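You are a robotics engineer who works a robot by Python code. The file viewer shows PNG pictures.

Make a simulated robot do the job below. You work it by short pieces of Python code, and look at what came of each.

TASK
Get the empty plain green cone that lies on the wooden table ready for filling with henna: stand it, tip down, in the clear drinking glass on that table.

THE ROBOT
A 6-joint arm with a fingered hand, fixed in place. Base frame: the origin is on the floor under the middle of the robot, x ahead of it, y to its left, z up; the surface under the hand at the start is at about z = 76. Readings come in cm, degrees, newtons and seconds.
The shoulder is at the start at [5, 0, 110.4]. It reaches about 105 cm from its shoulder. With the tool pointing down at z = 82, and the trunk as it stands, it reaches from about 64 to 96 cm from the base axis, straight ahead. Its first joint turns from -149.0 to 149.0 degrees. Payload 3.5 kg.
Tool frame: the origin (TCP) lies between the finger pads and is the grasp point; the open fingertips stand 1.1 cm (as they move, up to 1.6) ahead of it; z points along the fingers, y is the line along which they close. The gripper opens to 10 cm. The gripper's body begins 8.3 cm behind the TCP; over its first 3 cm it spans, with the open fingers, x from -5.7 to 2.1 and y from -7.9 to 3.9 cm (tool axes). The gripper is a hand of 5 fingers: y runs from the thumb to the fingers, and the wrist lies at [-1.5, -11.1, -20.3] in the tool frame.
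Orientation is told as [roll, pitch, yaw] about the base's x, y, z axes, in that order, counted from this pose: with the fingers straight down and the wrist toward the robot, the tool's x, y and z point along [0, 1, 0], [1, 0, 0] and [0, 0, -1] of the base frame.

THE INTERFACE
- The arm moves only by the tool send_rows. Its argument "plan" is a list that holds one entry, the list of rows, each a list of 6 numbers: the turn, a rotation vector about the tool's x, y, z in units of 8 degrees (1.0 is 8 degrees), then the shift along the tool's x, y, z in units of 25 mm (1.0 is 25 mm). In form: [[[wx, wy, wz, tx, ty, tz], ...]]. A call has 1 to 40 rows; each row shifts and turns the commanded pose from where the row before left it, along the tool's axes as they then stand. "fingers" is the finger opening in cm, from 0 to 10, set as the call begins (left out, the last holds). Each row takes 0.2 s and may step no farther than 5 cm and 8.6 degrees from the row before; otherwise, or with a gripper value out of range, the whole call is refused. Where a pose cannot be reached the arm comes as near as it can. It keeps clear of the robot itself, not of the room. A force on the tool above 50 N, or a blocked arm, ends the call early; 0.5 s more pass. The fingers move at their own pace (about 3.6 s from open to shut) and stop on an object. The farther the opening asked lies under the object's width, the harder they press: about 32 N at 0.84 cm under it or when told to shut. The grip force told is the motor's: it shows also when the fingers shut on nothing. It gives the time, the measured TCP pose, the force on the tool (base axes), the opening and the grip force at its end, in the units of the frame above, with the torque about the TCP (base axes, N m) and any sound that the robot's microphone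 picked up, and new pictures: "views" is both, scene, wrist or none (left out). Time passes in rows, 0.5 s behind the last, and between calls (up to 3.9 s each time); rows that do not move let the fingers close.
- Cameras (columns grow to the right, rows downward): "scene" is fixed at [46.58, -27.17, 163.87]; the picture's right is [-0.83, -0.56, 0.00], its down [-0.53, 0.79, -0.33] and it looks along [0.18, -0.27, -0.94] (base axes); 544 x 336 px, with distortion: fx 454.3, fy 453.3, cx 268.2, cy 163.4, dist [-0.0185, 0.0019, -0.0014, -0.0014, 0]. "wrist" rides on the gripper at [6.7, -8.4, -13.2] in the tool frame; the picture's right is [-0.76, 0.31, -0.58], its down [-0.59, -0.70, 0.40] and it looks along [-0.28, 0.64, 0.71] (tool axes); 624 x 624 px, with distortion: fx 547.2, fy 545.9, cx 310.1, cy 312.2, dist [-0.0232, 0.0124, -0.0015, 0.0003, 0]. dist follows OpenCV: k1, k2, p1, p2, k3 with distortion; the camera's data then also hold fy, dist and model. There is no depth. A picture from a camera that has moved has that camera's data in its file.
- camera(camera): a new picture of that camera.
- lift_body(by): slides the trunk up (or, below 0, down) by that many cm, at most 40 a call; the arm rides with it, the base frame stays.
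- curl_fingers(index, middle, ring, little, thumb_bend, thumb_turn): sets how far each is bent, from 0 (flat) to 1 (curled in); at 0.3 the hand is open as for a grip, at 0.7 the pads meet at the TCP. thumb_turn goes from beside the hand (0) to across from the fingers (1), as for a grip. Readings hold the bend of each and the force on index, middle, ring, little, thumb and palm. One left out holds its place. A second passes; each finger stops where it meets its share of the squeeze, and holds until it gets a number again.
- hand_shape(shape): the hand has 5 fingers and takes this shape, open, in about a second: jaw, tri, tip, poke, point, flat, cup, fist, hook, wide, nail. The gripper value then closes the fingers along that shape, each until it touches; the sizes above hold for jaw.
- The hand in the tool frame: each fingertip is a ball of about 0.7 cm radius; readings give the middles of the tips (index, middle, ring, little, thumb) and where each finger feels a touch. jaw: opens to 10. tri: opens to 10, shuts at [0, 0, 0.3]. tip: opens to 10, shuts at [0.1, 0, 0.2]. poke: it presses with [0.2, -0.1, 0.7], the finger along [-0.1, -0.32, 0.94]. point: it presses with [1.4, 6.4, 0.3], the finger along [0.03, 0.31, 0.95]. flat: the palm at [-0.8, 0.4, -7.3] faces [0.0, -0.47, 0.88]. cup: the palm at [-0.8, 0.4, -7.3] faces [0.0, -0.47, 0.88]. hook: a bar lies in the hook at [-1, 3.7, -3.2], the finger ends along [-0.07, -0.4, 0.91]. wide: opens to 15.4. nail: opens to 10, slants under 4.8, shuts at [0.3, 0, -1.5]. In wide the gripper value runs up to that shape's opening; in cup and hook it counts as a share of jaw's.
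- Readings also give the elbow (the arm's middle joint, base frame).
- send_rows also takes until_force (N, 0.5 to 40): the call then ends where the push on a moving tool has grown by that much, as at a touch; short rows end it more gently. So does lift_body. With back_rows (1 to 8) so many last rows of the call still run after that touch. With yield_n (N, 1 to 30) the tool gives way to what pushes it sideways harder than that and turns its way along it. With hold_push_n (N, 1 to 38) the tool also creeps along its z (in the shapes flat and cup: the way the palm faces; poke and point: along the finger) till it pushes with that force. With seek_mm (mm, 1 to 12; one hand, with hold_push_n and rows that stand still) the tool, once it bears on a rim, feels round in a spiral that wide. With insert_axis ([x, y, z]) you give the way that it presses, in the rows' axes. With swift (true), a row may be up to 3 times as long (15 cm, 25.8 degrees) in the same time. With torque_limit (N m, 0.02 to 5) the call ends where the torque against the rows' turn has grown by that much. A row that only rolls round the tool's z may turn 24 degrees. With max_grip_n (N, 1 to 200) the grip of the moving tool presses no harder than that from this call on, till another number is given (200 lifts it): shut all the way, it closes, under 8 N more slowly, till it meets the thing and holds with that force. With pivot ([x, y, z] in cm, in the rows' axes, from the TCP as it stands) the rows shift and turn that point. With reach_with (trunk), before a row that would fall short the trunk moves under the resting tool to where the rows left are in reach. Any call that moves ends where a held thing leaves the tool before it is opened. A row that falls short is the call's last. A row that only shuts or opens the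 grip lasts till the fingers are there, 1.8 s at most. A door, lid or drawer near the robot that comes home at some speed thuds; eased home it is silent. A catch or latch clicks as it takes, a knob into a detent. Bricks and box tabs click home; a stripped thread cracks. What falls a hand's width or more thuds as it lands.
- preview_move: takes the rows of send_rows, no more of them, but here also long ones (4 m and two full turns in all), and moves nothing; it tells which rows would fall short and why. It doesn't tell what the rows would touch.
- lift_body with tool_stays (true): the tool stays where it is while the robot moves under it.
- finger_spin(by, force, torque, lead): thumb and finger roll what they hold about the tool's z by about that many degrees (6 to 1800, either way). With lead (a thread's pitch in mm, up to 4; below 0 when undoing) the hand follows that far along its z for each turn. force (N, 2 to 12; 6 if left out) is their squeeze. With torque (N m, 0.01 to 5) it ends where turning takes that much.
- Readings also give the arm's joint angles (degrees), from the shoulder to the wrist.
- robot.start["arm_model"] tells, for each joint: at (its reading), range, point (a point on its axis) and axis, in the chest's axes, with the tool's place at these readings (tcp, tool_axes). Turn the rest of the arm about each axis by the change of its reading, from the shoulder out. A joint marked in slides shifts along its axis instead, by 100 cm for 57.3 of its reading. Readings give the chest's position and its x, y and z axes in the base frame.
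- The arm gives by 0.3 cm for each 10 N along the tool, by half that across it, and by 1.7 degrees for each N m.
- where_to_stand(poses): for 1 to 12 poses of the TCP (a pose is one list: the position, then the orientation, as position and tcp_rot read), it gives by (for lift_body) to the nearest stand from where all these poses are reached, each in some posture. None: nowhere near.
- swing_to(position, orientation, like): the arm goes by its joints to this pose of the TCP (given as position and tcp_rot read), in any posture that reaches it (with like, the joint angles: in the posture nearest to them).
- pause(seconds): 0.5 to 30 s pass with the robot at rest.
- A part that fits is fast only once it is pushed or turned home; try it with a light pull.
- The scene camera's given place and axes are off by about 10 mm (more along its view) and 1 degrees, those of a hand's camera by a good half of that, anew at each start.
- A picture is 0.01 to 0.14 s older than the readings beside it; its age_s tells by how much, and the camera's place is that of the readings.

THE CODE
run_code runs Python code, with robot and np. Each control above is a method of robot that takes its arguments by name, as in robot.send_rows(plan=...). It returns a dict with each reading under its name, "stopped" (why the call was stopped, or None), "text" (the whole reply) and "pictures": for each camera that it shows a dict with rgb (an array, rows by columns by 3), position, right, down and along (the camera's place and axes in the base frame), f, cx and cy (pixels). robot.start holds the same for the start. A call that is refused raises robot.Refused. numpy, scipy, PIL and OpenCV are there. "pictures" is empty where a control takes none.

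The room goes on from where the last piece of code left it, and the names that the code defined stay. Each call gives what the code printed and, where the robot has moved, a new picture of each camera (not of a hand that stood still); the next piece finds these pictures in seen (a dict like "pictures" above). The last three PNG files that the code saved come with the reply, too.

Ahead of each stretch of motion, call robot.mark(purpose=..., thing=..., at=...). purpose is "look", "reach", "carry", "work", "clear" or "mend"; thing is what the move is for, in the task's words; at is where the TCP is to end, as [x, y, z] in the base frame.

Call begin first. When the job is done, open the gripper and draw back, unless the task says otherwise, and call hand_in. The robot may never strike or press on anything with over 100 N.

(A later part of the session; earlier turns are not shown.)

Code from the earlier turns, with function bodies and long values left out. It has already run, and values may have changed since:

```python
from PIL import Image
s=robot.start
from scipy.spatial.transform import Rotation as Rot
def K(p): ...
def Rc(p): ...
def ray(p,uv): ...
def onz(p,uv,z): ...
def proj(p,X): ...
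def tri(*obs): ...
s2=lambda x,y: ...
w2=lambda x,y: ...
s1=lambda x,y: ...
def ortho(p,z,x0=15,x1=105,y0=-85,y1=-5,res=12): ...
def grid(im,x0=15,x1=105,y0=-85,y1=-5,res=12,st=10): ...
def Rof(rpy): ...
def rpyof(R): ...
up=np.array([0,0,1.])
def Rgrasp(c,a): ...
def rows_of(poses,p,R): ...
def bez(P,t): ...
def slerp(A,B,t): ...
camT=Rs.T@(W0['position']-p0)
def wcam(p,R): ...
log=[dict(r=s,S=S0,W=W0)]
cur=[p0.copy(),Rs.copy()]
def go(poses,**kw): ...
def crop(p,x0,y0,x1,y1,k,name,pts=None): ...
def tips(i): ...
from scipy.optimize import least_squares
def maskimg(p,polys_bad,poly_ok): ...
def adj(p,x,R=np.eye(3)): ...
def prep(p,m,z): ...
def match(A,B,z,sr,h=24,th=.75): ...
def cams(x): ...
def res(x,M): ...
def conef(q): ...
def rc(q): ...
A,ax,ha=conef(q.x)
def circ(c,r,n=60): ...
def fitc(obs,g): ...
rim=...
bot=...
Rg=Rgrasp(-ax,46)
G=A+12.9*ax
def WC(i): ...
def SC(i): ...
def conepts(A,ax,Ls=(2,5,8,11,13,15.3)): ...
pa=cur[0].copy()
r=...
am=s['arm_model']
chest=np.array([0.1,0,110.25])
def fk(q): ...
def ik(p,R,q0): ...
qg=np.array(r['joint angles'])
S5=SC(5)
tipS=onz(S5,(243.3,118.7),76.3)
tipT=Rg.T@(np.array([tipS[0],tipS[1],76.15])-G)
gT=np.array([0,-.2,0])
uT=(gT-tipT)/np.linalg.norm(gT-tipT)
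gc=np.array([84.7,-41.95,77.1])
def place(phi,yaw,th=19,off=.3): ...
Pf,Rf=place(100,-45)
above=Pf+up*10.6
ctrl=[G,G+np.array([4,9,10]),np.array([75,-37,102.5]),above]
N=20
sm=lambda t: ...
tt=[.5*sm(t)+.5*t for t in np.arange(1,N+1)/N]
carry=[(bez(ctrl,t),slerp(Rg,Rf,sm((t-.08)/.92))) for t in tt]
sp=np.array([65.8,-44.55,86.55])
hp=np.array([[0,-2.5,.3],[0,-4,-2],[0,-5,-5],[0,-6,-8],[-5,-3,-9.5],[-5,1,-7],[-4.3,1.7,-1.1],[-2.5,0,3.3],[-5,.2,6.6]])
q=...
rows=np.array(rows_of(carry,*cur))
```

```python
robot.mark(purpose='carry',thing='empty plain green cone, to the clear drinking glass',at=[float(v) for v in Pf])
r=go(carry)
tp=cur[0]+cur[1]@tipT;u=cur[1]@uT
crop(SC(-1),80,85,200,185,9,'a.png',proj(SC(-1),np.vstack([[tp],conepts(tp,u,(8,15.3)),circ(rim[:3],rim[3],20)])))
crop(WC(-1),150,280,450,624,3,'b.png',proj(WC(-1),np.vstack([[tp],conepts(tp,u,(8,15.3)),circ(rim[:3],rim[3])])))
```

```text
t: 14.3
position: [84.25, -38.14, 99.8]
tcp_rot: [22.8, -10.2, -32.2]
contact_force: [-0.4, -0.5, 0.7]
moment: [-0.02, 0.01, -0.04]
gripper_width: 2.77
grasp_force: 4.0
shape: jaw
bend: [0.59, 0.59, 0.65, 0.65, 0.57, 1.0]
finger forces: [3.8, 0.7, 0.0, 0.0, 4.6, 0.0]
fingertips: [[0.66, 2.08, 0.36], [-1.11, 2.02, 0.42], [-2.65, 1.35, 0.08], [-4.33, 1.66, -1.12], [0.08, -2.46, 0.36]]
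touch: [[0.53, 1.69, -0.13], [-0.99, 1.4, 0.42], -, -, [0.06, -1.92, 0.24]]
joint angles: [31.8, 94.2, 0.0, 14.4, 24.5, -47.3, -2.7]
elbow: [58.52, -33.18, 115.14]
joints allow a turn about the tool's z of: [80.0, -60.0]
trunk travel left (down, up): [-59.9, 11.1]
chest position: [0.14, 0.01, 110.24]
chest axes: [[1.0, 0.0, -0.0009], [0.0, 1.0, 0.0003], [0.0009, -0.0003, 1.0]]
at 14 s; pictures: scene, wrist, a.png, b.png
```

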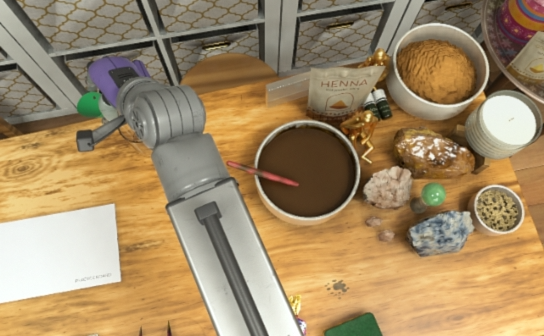

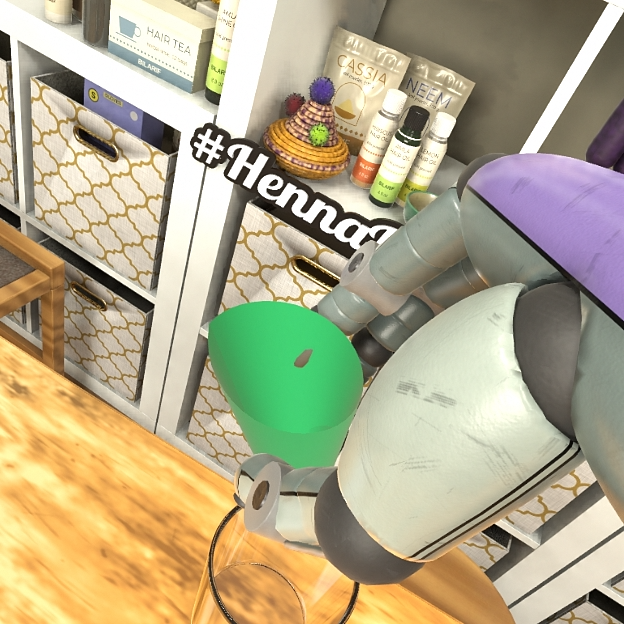

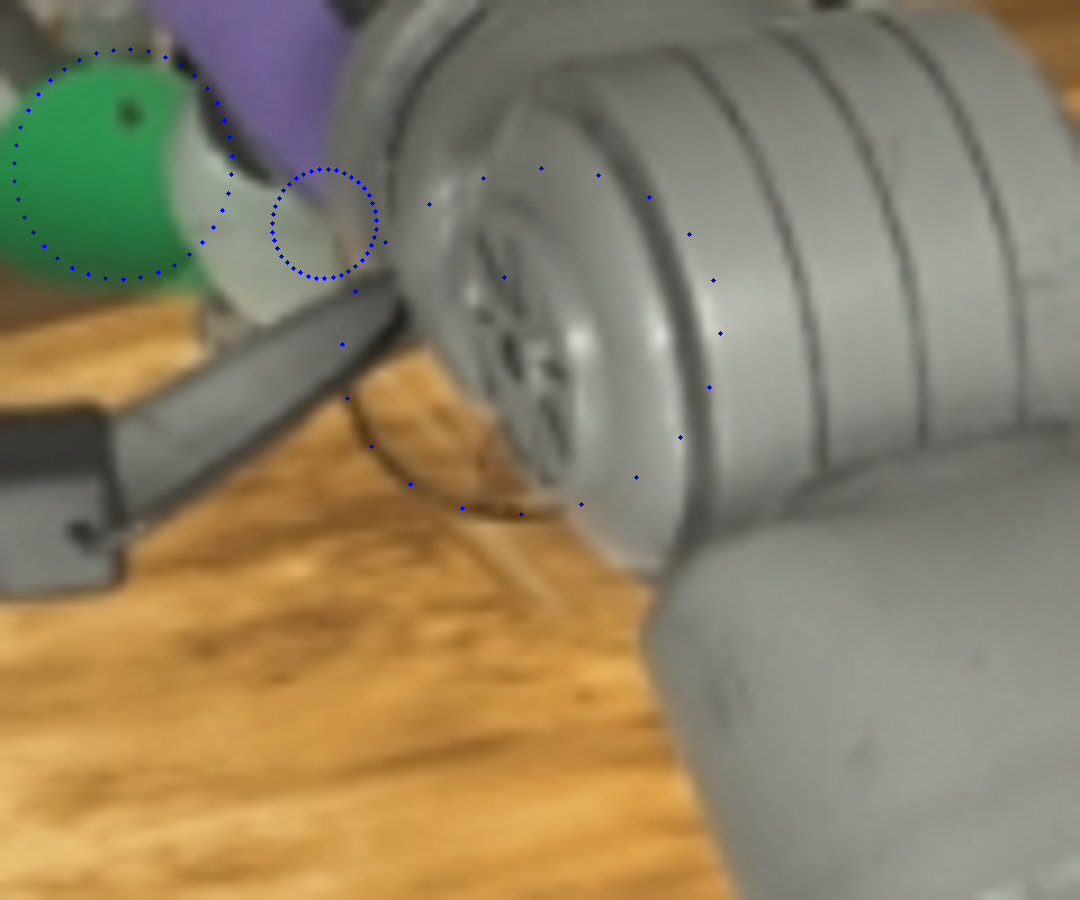

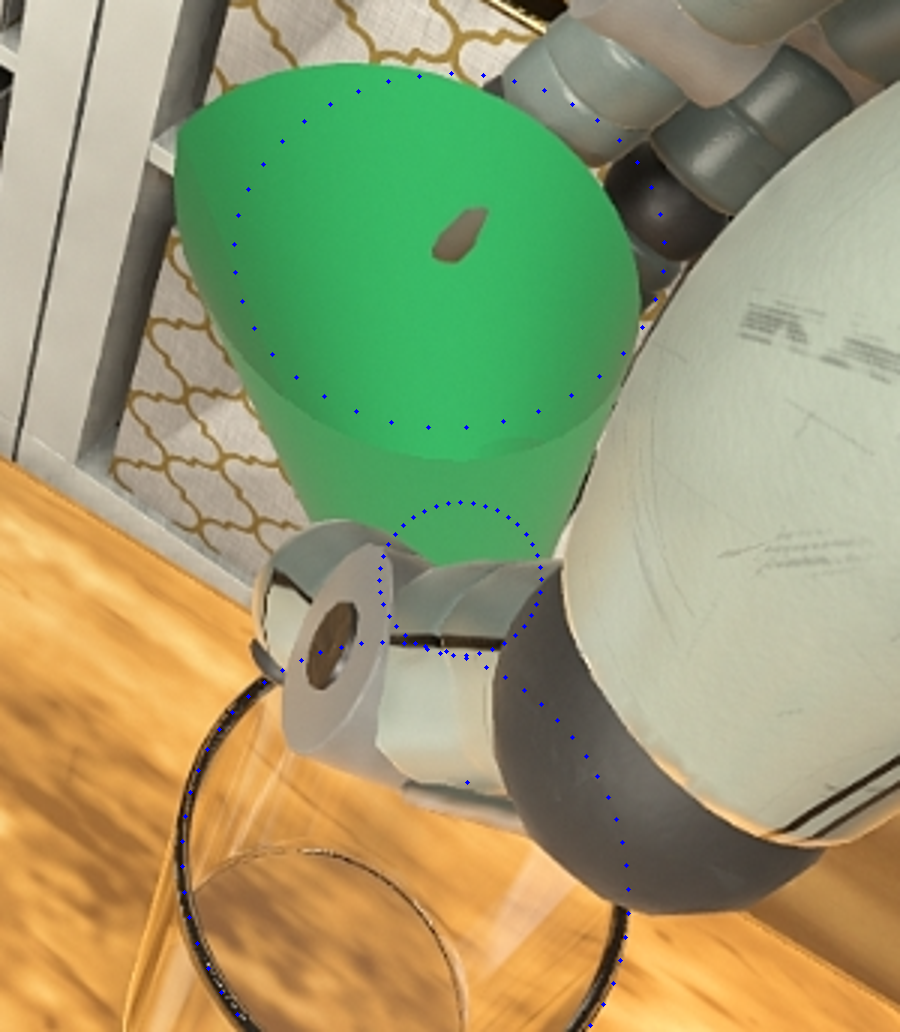

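```python
S6=SC(-1);W6=WC(-1)
ims=[np.array(Image.fromarray(p['rgb'][105:235,215:375]).resize((640,520),Image.BICUBIC)) for p in (log[2]['S'],log[5]['S'],S6)]
df=np.clip(np.abs(ims[0].astype(int)-ims[2])*3,0,255).astype(np.uint8)
Image.fromarray(np.vstack([np.hstack(ims[:2]),np.hstack([ims[2],df])])).save('c.png')
e6=lambda x,y:(150+(x+.5)/3-.5,280+(y+.5)/3-.5)
g=W6['rgb'].astype(float);gm=(g[...,1]-g[...,0])
edges=[]
for v in range(405,452,5):
    row=gm[v,215:290];i=np.argmax(row>45);edges.append((215+i-.5,v))
for v in range(430,464,4):
    row=gm[v,300:365];i=np.argmax(row<50);edges.append((300+i-.5,v))
p6,R6=cur
def rc2(q):
    A_=p6+R6@q[:3];a=R6@np.array([q[3],q[4],-.8]);a/=np.linalg.norm(a);e=[]
    for uv in edges:
        o,d=ray(W6,uv);n=np.cross(A_-o,d);L=np.linalg.norm(n);n/=L;e.append((abs(n@a)-np.sin(ha))*L/.02)
    for c_ in ([.53,1.69,-.13],[-.99,1.4,.42],[.06,-1.92,.24]):
        w=p6+R6@np.array(c_)-A_;L=w@a;e.append((np.linalg.norm(w-L*a)-L*np.tan(ha)-.05)/.12)
    o,d=ray(W6,e6(180,130));ts=np.linspace(5,25,4000);X=o+ts[:,None]*d-A_;L=X@a
    k=np.argmin(abs(L-16.55));e.append((np.linalg.norm(np.cross(o+d*(16.55-(o-A_)@a)/(d@a)-A_,a))-16.55*np.tan(ha))/.08)
    return np.r_[e,(q[:3]-tipT)/.4]
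o=least_squares(rc2,np.r_[tipT,.6,-.05]);print(o.x,o.fun)
```

```text
[-7.91  0.31 10.6   0.62 -0.04] [-0.06 -0.35 -0.02  0.31  0.03  0.35  0.07  0.4   0.12  0.45  0.76  0.99
  0.57  0.14  0.37 -0.05 -0.48 -0.24 -0.67  1.57  1.42  0.19  1.47 -0.68
 -0.28  0.98]
at 14 s; pictures: c.png
```

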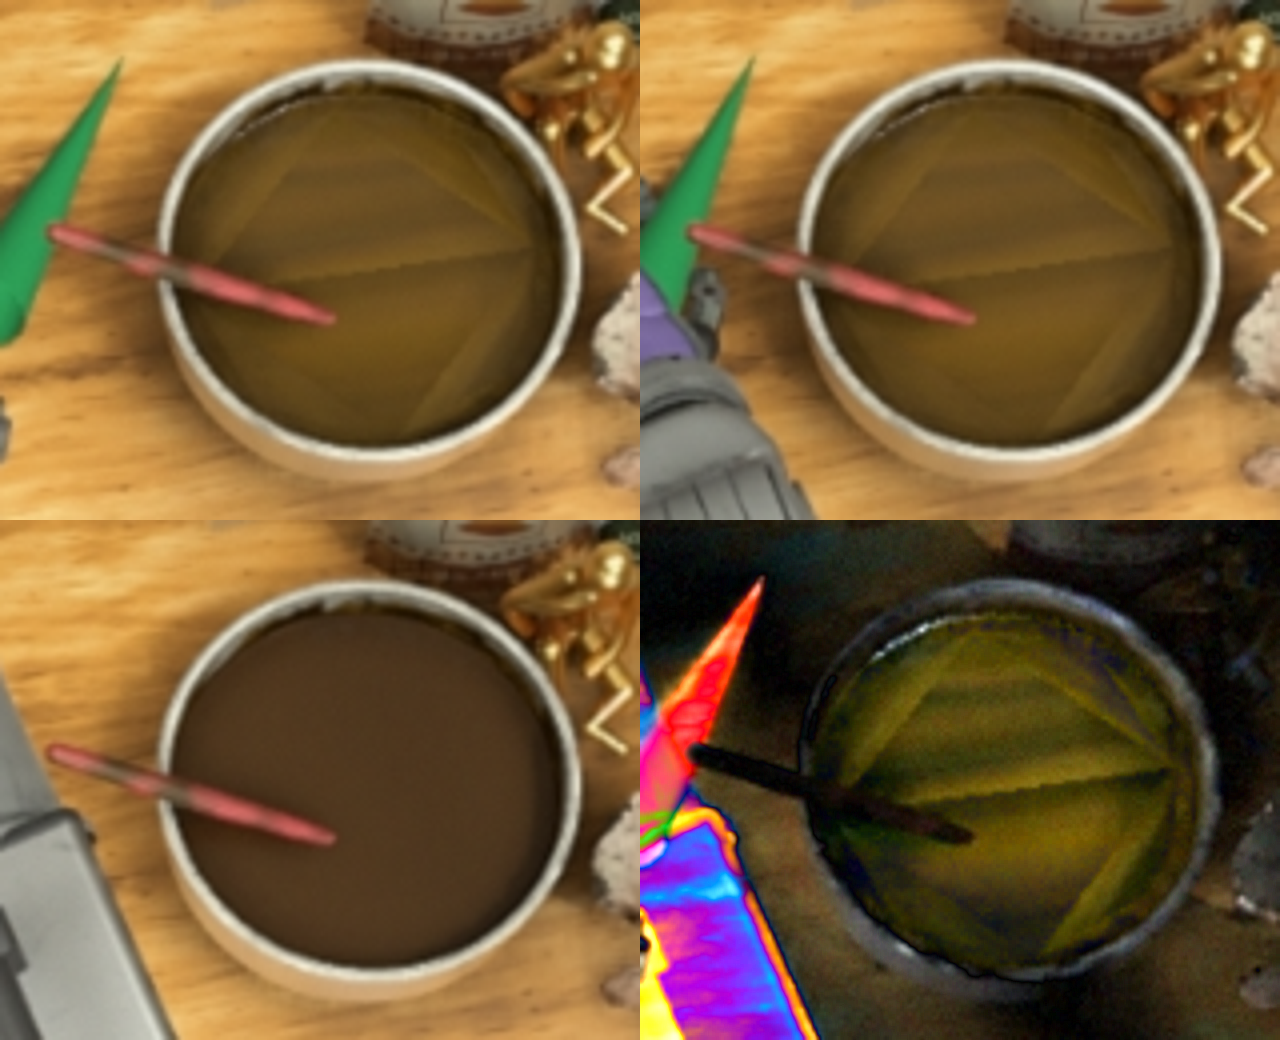

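```python
tipT=np.array([-7.8,.35,10.45]);uT=np.array([.615,-.04,-.8]);uT/=np.linalg.norm(uT)
u=Rf@uT;l=np.r_[u[:2],0]/np.linalg.norm(u[:2]);print(np.degrees(np.arccos(u[2])),l)
Pf=gc-.55*l-Rf@tipT;print(Pf)
robot.mark(purpose='carry',thing='empty plain green cone, tip down into the clear drinking glass',at=[float(v) for v in Pf])
pa=cur[0].copy();pb=Pf+up*1.0
r=go([(pa+(pb-pa)*t,Rf) for t in (.1,.26,.45,.64,.8,.92,1)])
if not r['stopped'] and np.linalg.norm(r['contact_force'])<2 and r['gripper_width']>2.5:
    r=go([(pb-up*d,Rf) for d in (.25,.5,.7,.85,1.0,1.15)],until_force=1.5)
```

```text
19.226709654784717 [-0.13  0.99  0.  ]
[ 84.26 -38.47  89.5 ]
t: 16.9
position: [84.26, -38.17, 90.42]
tcp_rot: [22.8, -10.2, -32.2]
contact_force: [0.2, 0.0, 0.7]
moment: [0.0, 0.0, 0.0]
gripper_width: 2.77
grasp_force: 3.7
shape: jaw
bend: [0.59, 0.59, 0.65, 0.65, 0.57, 1.0]
finger forces: [3.9, 0.7, 0.0, 0.0, 4.6, 0.1]
fingertips: [[0.66, 2.08, 0.36], [-1.11, 2.1, 0.4], [-2.65, 1.35, 0.08], [-4.33, 1.66, -1.12], [0.02, -2.53, 0.25]]
touch: [[0.6, 1.62, -0.09], [-1.04, 1.53, 0.45], -, -, [-0.02, -1.91, 0.14]]
joint angles: [31.7, 86.9, 0.0, 14.4, 27.8, -40.7, -7.2]
elbow: [58.69, -33.14, 106.95]
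joints allow a turn about the tool's z of: [80.0, -60.0]
trunk travel left (down, up): [-59.9, 11.1]
chest position: [0.14, 0.01, 110.24]
chest axes: [[1.0, 0.0, -0.0009], [0.0, 1.0, 0.0002], [0.0009, -0.0002, 1.0]]
t: 18.4
position: [84.28, -38.37, 89.54]
tcp_rot: [22.8, -10.3, -32.2]
contact_force: [1.2, 0.2, 0.7]
moment: [0.01, -0.01, 0.01]
gripper_width: 2.77
grasp_force: 3.6
shape: jaw
bend: [0.59, 0.59, 0.65, 0.65, 0.57, 1.0]
finger forces: [3.7, 1.2, 0.1, 0.0, 4.7, 0.0]
fingertips: [[0.66, 2.08, 0.36], [-1.11, 2.1, 0.4], [-2.65, 1.35, 0.08], [-4.33, 1.66, -1.12], [0.02, -2.53, 0.25]]
touch: [[0.57, 1.65, -0.12], [-1.05, 1.53, 0.44], -, -, [-0.02, -1.9, 0.23]]
joint angles: [31.8, 86.1, 0.0, 14.5, 28.3, -40.0, -8.0]
elbow: [58.8, -33.39, 105.88]
joints allow a turn about the tool's z of: [80.0, -60.0]
trunk travel left (down, up): [-59.9, 11.1]
chest position: [0.14, 0.01, 110.24]
chest axes: [[1.0, 0.0, -0.0009], [0.0, 1.0, 0.0003], [0.0009, -0.0003, 1.0]]
at 18 s; pictures: scene, wrist
```

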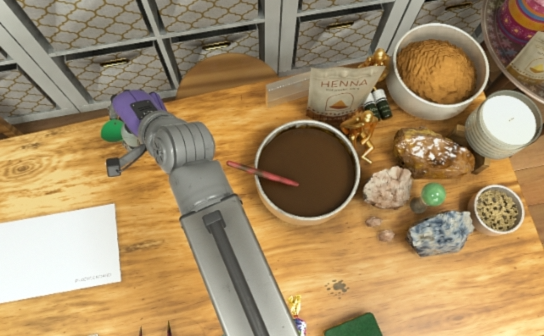

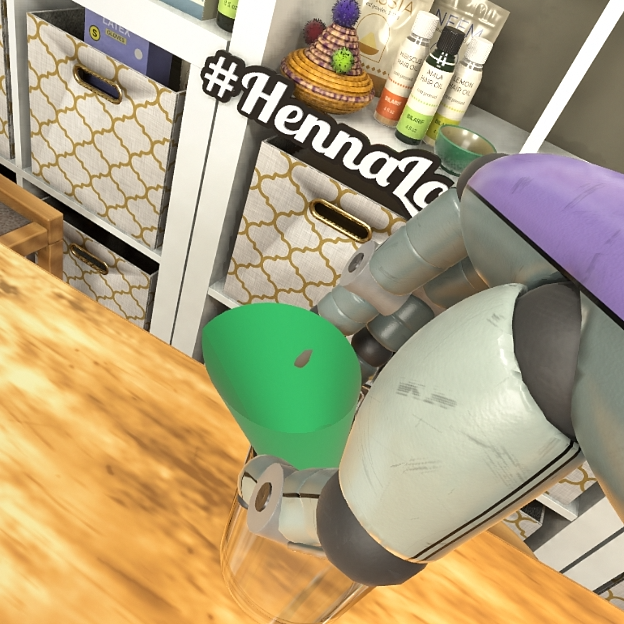

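```python
print(r['stopped'])
for i,n in ((-2,'a.png'),(-1,'b.png')):
    rr=log[i]['r'];tp=np.array(rr['position'])+Rof(rr['tcp_rot'])@tipT;print(tp)
    crop(WC(i),170,280,420,624,3,n,proj(WC(i),np.vstack([[tp],circ(rim[:3],rim[3]),circ(bot[:3],bot[3])])))
    g=log[i]['W']['rgb'].astype(int)[280:480,170:380];m=(g[...,1]-g[...,0])>50;yy,xx=np.nonzero(m);print(xx.min(),xx.max(),yy.min(),xx.mean(),yy.mean())
```

```text
None
[ 84.77 -42.21  78.03]
40 192 22 118.51803116225294 98.9632769916864
[ 84.81 -42.42  77.15]
32 189 22 115.26143056001713 98.98955991005461
at 18 s; pictures: a.png, b.png
```

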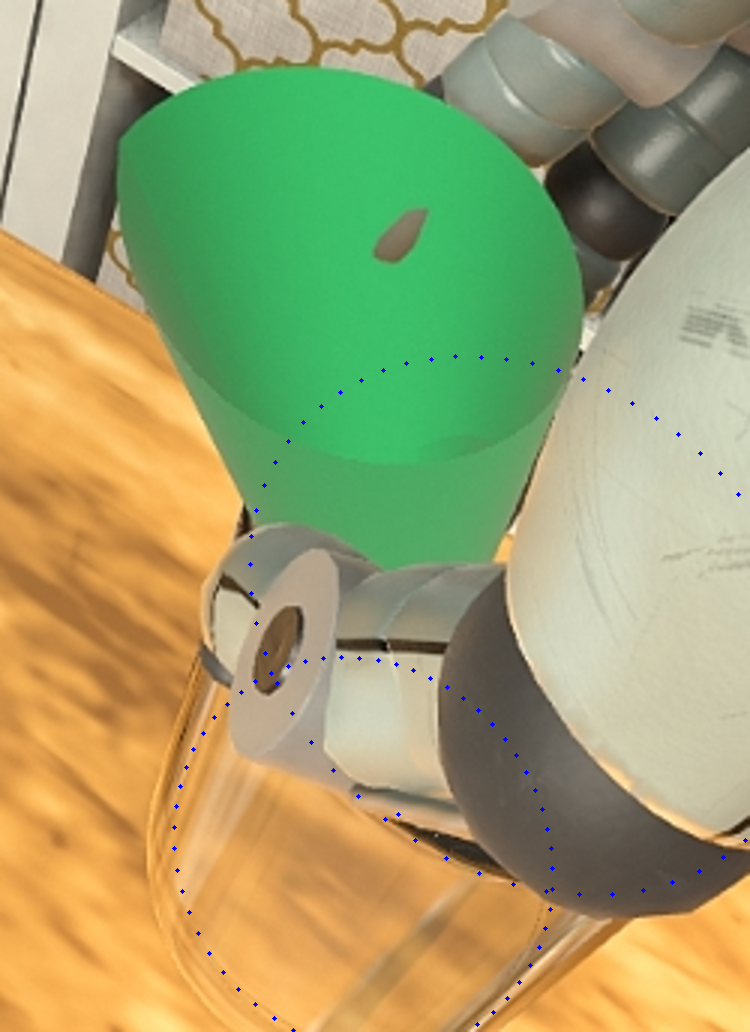

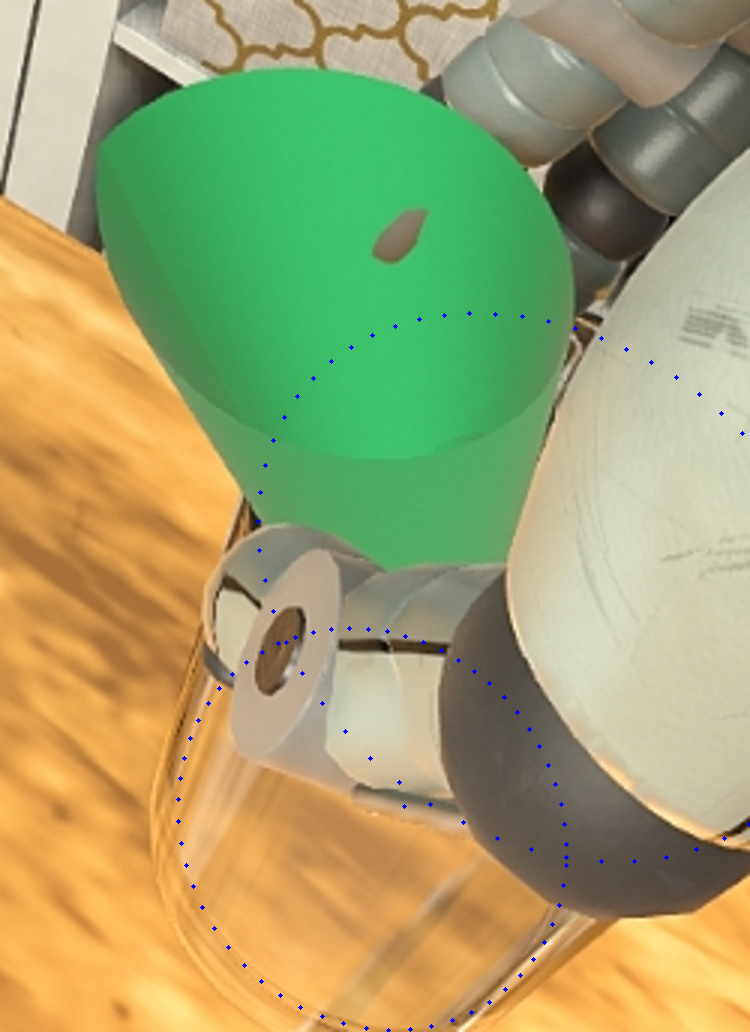

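```python
robot.mark(purpose='clear',thing='empty plain green cone',at=[float(v) for v in cur[0]])
r=go([(cur[0].copy(),Rf)]*4,fingers=6.5)
```

```text
t: 20.6
position: [84.28, -38.36, 89.5]
tcp_rot: [22.8, -10.2, -32.2]
contact_force: [1.1, 0.6, -0.3]
mean force: [0.09, 0.13, 0.15]
moment: [0.0, 0.0, -0.05]
gripper_width: 6.59
grasp_force: 0.1
shape: jaw
bend: [0.43, 0.44, 0.44, 0.44, 0.44, 1.0]
finger forces: [0.0, 0.0, 0.0, 0.0, 0.0, 0.0]
fingertips: [[0.6, 3.89, 0.43], [-1.08, 3.88, 0.44], [-2.67, 4.09, 0.15], [-4.28, 4.08, -1.5], [-0.04, -4.13, 0.33]]
joint angles: [31.8, 86.1, 0.0, 14.5, 28.3, -40.0, -8.0]
elbow: [58.8, -33.39, 105.88]
joints allow a turn about the tool's z of: [80.0, -60.0]
trunk travel left (down, up): [-59.9, 11.1]
chest position: [0.14, 0.01, 110.24]
chest axes: [[1.0, 0.0, -0.0009], [0.0, 1.0, 0.0003], [0.0009, -0.0003, 1.0]]
at 21 s; pictures: scene, wrist
```

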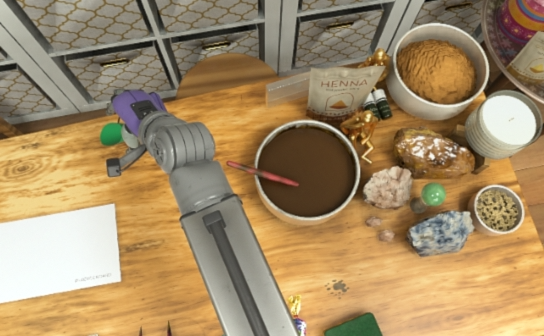

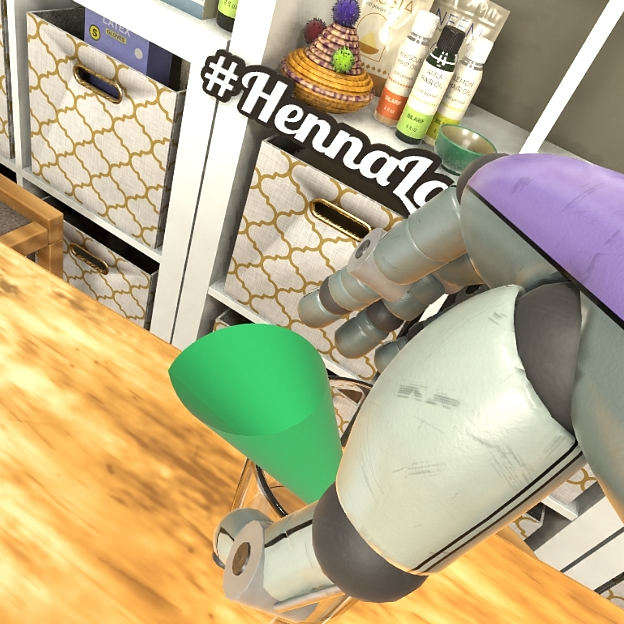

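```python
pa=cur[0].copy();end=np.array([69,-40,99.5])
print(Rf[:,2],proj(wcam(end,Rf),[gc,[84,-36.5,92]]))
ctrl=[pa,pa-9*Rf[:,2],pa-12*Rf[:,2]+np.array([-3,0,0]),end]
back=[(bez(ctrl,t),Rf) for t in (.07,.17,.29,.42,.55,.68,.79,.88,.95,1)]
robot.mark(purpose='clear',thing='empty plain green cone in the clear drinking glass',at=[float(v) for v in end])
r=go(back,fingers=10)
crop(SC(-1),85,85,195,175,10,'a.png',proj(SC(-1),circ(rim[:3],rim[3],20)))
crop(WC(-1),60,160,340,440,4,'b.png',proj(WC(-1),np.vstack([circ(rim[:3],rim[3],20),circ(bot[:3],bot[3],20)])))
```

```text
[ 0.34  0.24 -0.91] [[195.9  418.12]
 [140.05 275.97]]
t: 23.2
position: [68.87, -39.92, 99.5]
tcp_rot: [22.8, -10.4, -32.2]
contact_force: [0.9, -0.2, -0.3]
moment: [0.01, -0.02, 0.01]
gripper_width: 10.01
grasp_force: 0.0
shape: jaw
bend: [0.3, 0.3, 0.3, 0.31, 0.27, 0.97]
finger forces: [0.0, 0.0, 0.0, 0.0, 0.0, 0.0]
fingertips: [[0.58, 5.68, 0.01], [-1.08, 5.78, 0.44], [-2.79, 5.65, 0.02], [-4.26, 5.32, -2.16], [-0.02, -5.76, 0.33]]
joint angles: [40.6, 94.7, 0.0, 8.0, 31.6, -51.8, -12.6]
elbow: [44.57, -33.75, 114.82]
joints allow a turn about the tool's z of: [130.0, -120.0]
trunk travel left (down, up): [-59.9, 11.1]
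chest position: [0.11, -0.0, 110.24]
chest axes: [[1.0, 0.0, -0.0006], [0.0, 1.0, 0.0003], [0.0006, -0.0003, 1.0]]
at 23 s; pictures: scene, wrist, a.png, b.png
```

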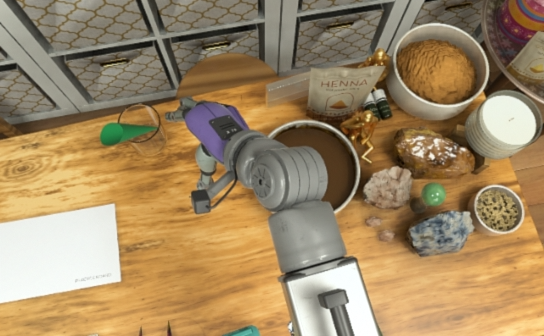

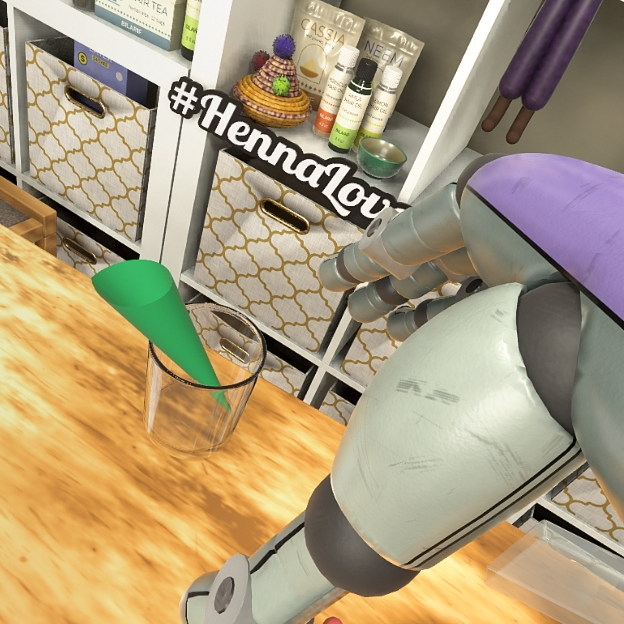

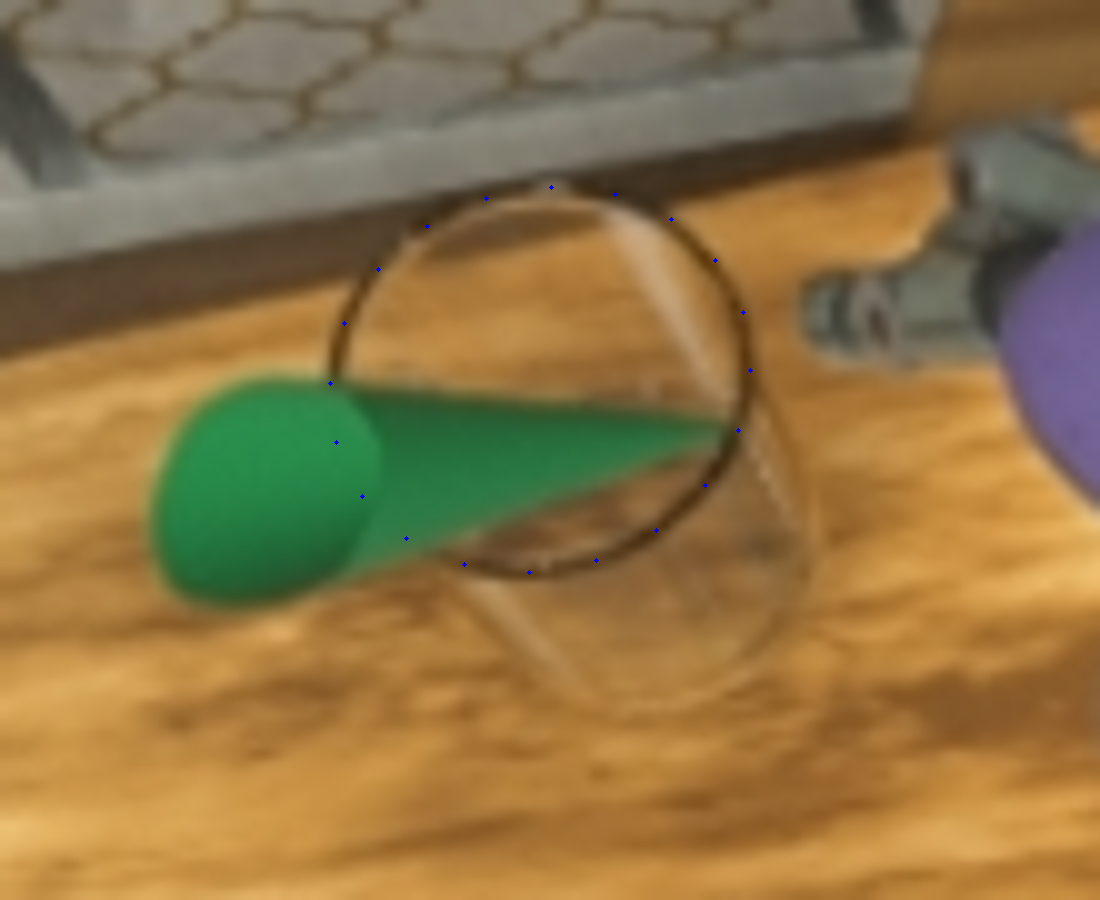

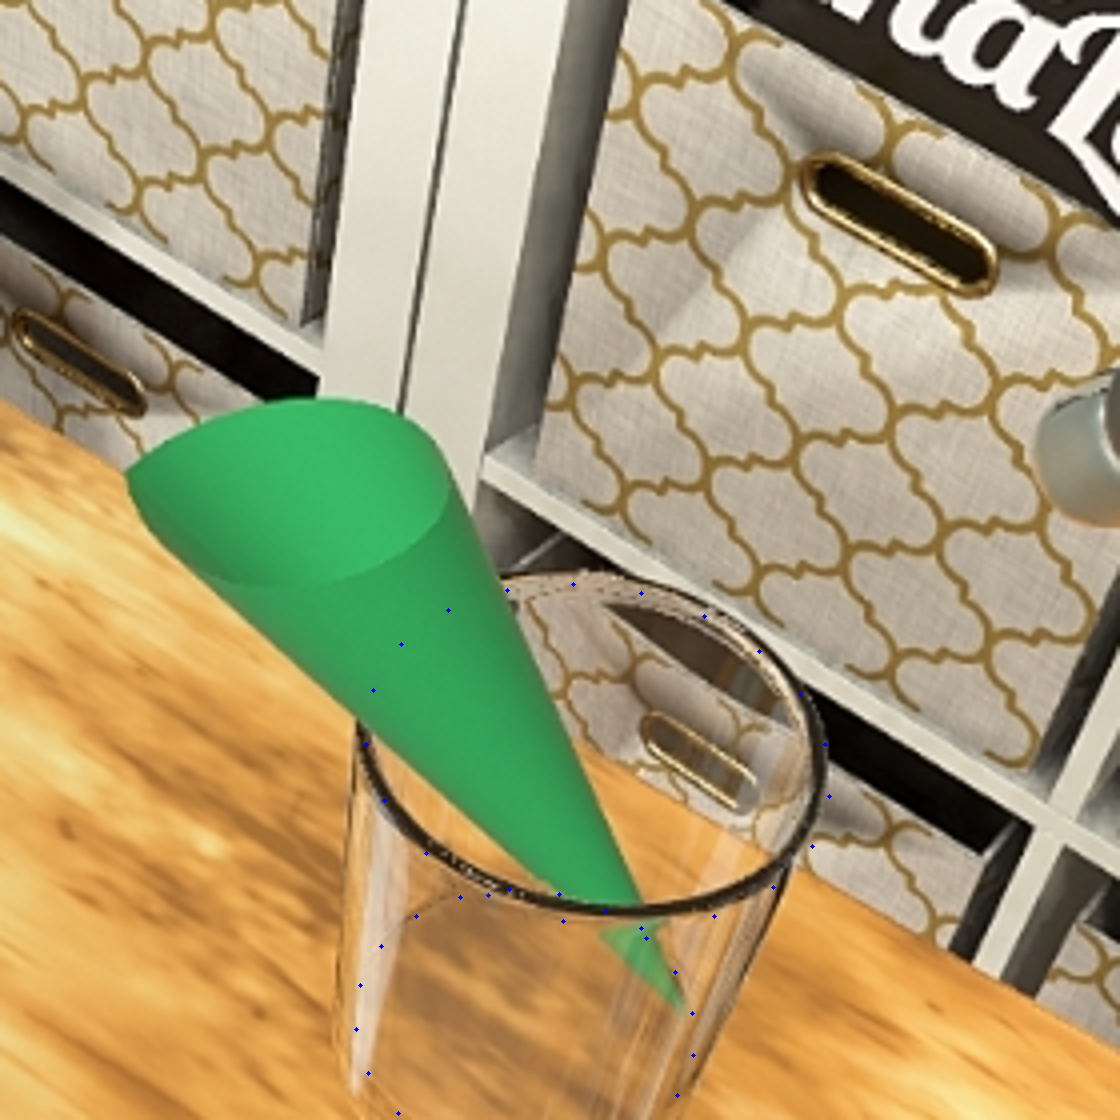

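```python
Wn,Sn=WC(-1),SC(-1)
fa=lambda x,y:(85+(x+.5)/10-.5,85+(y+.5)/10-.5);fb=lambda x,y:(60+(x+.5)/4-.5,160+(y+.5)/4-.5)
T,e=tri((Sn,fa(755,424)),(Wn,fb(686,1016)));Mo,e2=tri((Sn,fa(275,487)),(Wn,fb(305,497)))
print(T,e,Mo,e2,np.degrees(np.arccos((Mo-T)[2]/np.linalg.norm(Mo-T))))
w=robot.camera(camera='wrist');print(w.get('t'))
for im in (Wn['rgb'],w['pictures']['wrist']['rgb']):
    g=im.astype(int)[250:420,80:240];yy,xx=np.nonzero((g[...,1]-g[...,0])>50);print(xx.mean(),yy.mean(),len(xx))
for i in (-2,-1):
    g=log[i]['S']['rgb'].astype(int)[115:155,95:118];yy,xx=np.nonzero((g[...,1]-g[...,0])>30);print(xx.mean(),yy.mean(),len(xx))
```

```text
[ 83.84 -44.78  78.35] [0.15, 0.15] [ 84.41 -36.68  90.75] [0.05, 0.05] 33.21232603401612
None
76.23219076005961 62.40134128166915 6710
76.3513792594778 62.56379997049712 6779
14.389728096676738 18.788519637462237 331
14.464396284829721 18.687306501547987 323
at 23 s; pictures: none, as the robot has not moved
```

```python
ob=[(Wn,fb(*u)) for u in [(452,474),(500,583),(570,742),(640,900),(200,580),(355,716),(450,800),(545,884)]]+[(Sn,fa(*u)) for u in [(340,381),(500,395),(650,409),(350,578),(480,527),(620,474)]]
def rc3(q):
    A_,a,_=conef(np.r_[q,7.09]);e=[]
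    for cam,uv in ob:
        o,d=ray(cam,uv);n=np.cross(A_-o,d);L=np.linalg.norm(n);n/=L;e.append((abs(n@a)-np.sin(ha))*L/(.03 if cam is Wn else .12))
    o,d=ray(Wn,fb(127,474));e.append((np.linalg.norm(np.cross(o+d*(16.55-(o-A_)@a)/(d@a)-A_,a))-16.55*np.tan(ha))/.05)
    return e
o=least_squares(rc3,[83.8,-45,77.5,86,57]);print(o.x,o.fun)
```

```text
[ 84.18 -44.81  78.12  90.38  57.84] [ 0.23  0.16 -0.01 -0.07  0.3   0.01  0.05  0.12  0.39  0.45  0.44 -0.38
 -0.18  0.19  0.2 ]
at 23 s; pictures: none, as the robot has not moved
```

```python
Wm=WC(-2);fc=crop(Wm,155,310,385,540,5,'a.png',proj(Wm,np.vstack([circ(rim[:3],rim[3]),conepts(*conef(np.r_[o.x,7.09])[:2],(6,9,15.3))])))
g=Wm['rgb'].astype(float);gm=g[...,1]-g[...,0];ob2=[]
for v in range(438,500,8): i=np.argmax(gm[v,200:330]>30);ob2.append((Wm,(200+i-.5,v)))
for v in range(395,445,8): i=np.argmax(gm[v,300:360]<45);ob2.append((Wm,(300+i-.5,v)))
ob=ob[:14]+ob2
o=least_squares(rc3,o.x);print(o.x,o.fun)
crop(Wn,130,290,280,470,7,'b.png',proj(Wn,np.vstack([circ(rim[:3],rim[3],30),circ(bot[:3],bot[3],30),[o.x[:3]]])))
```

```text
[ 84.24 -44.87  77.97  89.33  57.62] [ 0.79  0.57  0.19 -0.09  0.7   0.25  0.18  0.14  0.21  0.3   0.32  0.03
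  0.12  0.36 -0.4  -0.44 -0.4  -0.36 -0.32 -0.28 -0.32 -0.28 -0.53 -0.45
 -0.38 -0.43 -0.36 -0.41 -0.34  0.41]
at 23 s; pictures: a.png, b.png
```

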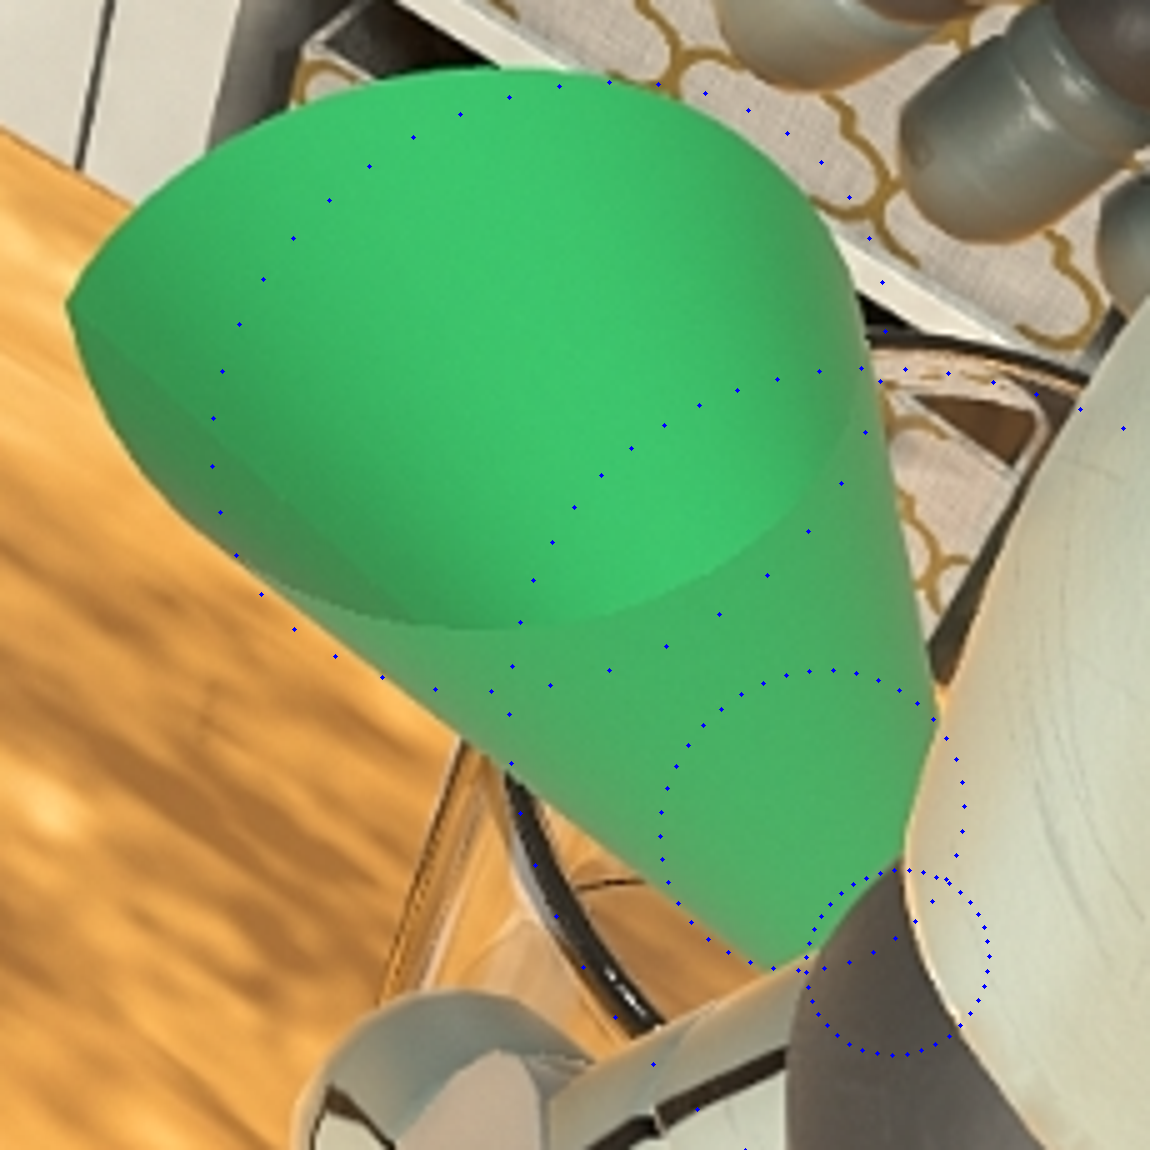

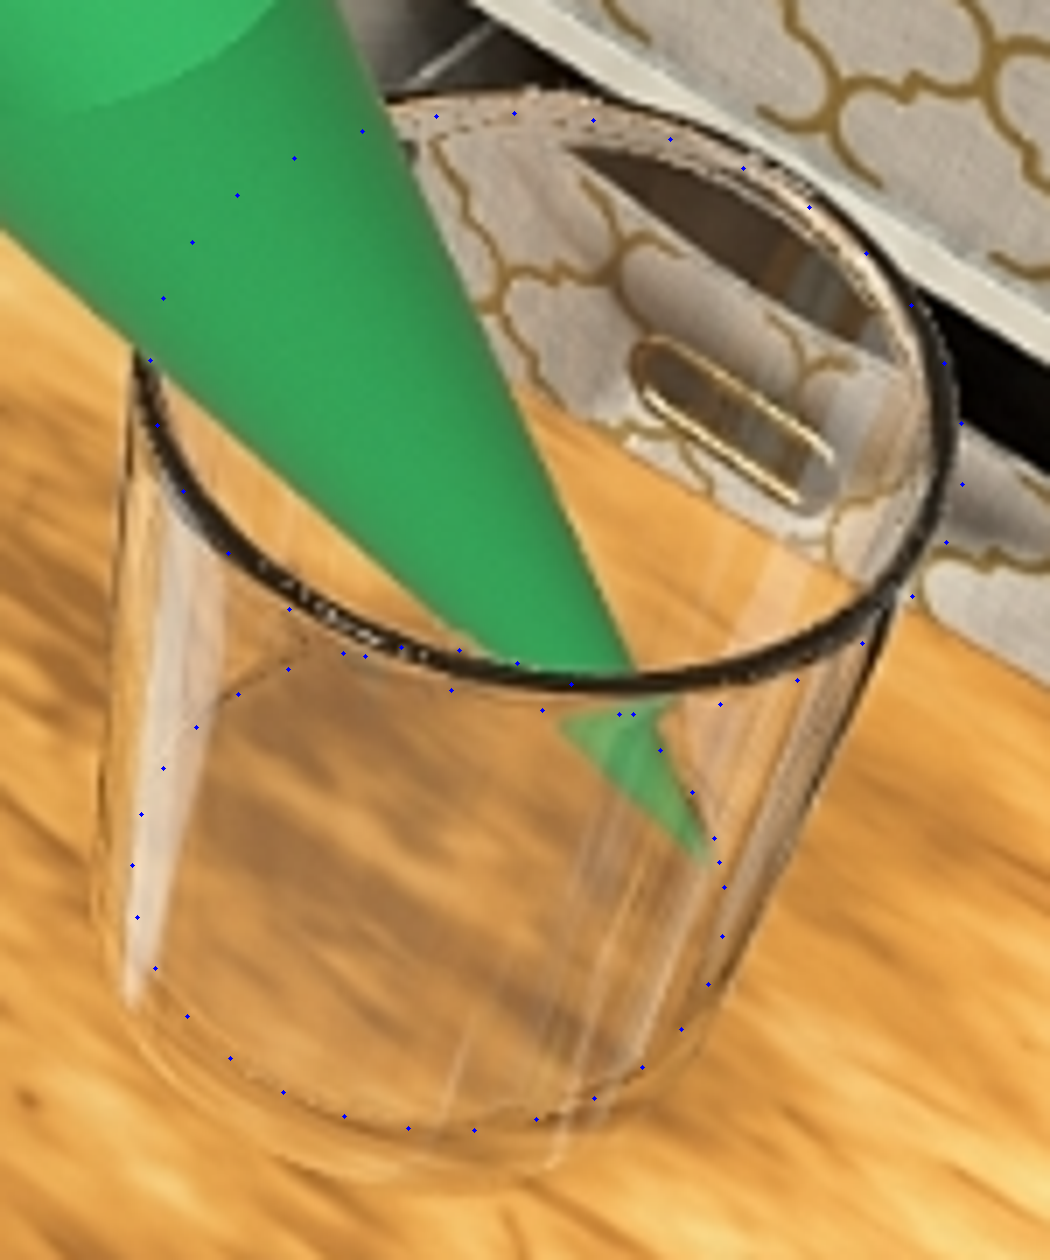

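Request:
hand_in()

```text
Handed in.
```

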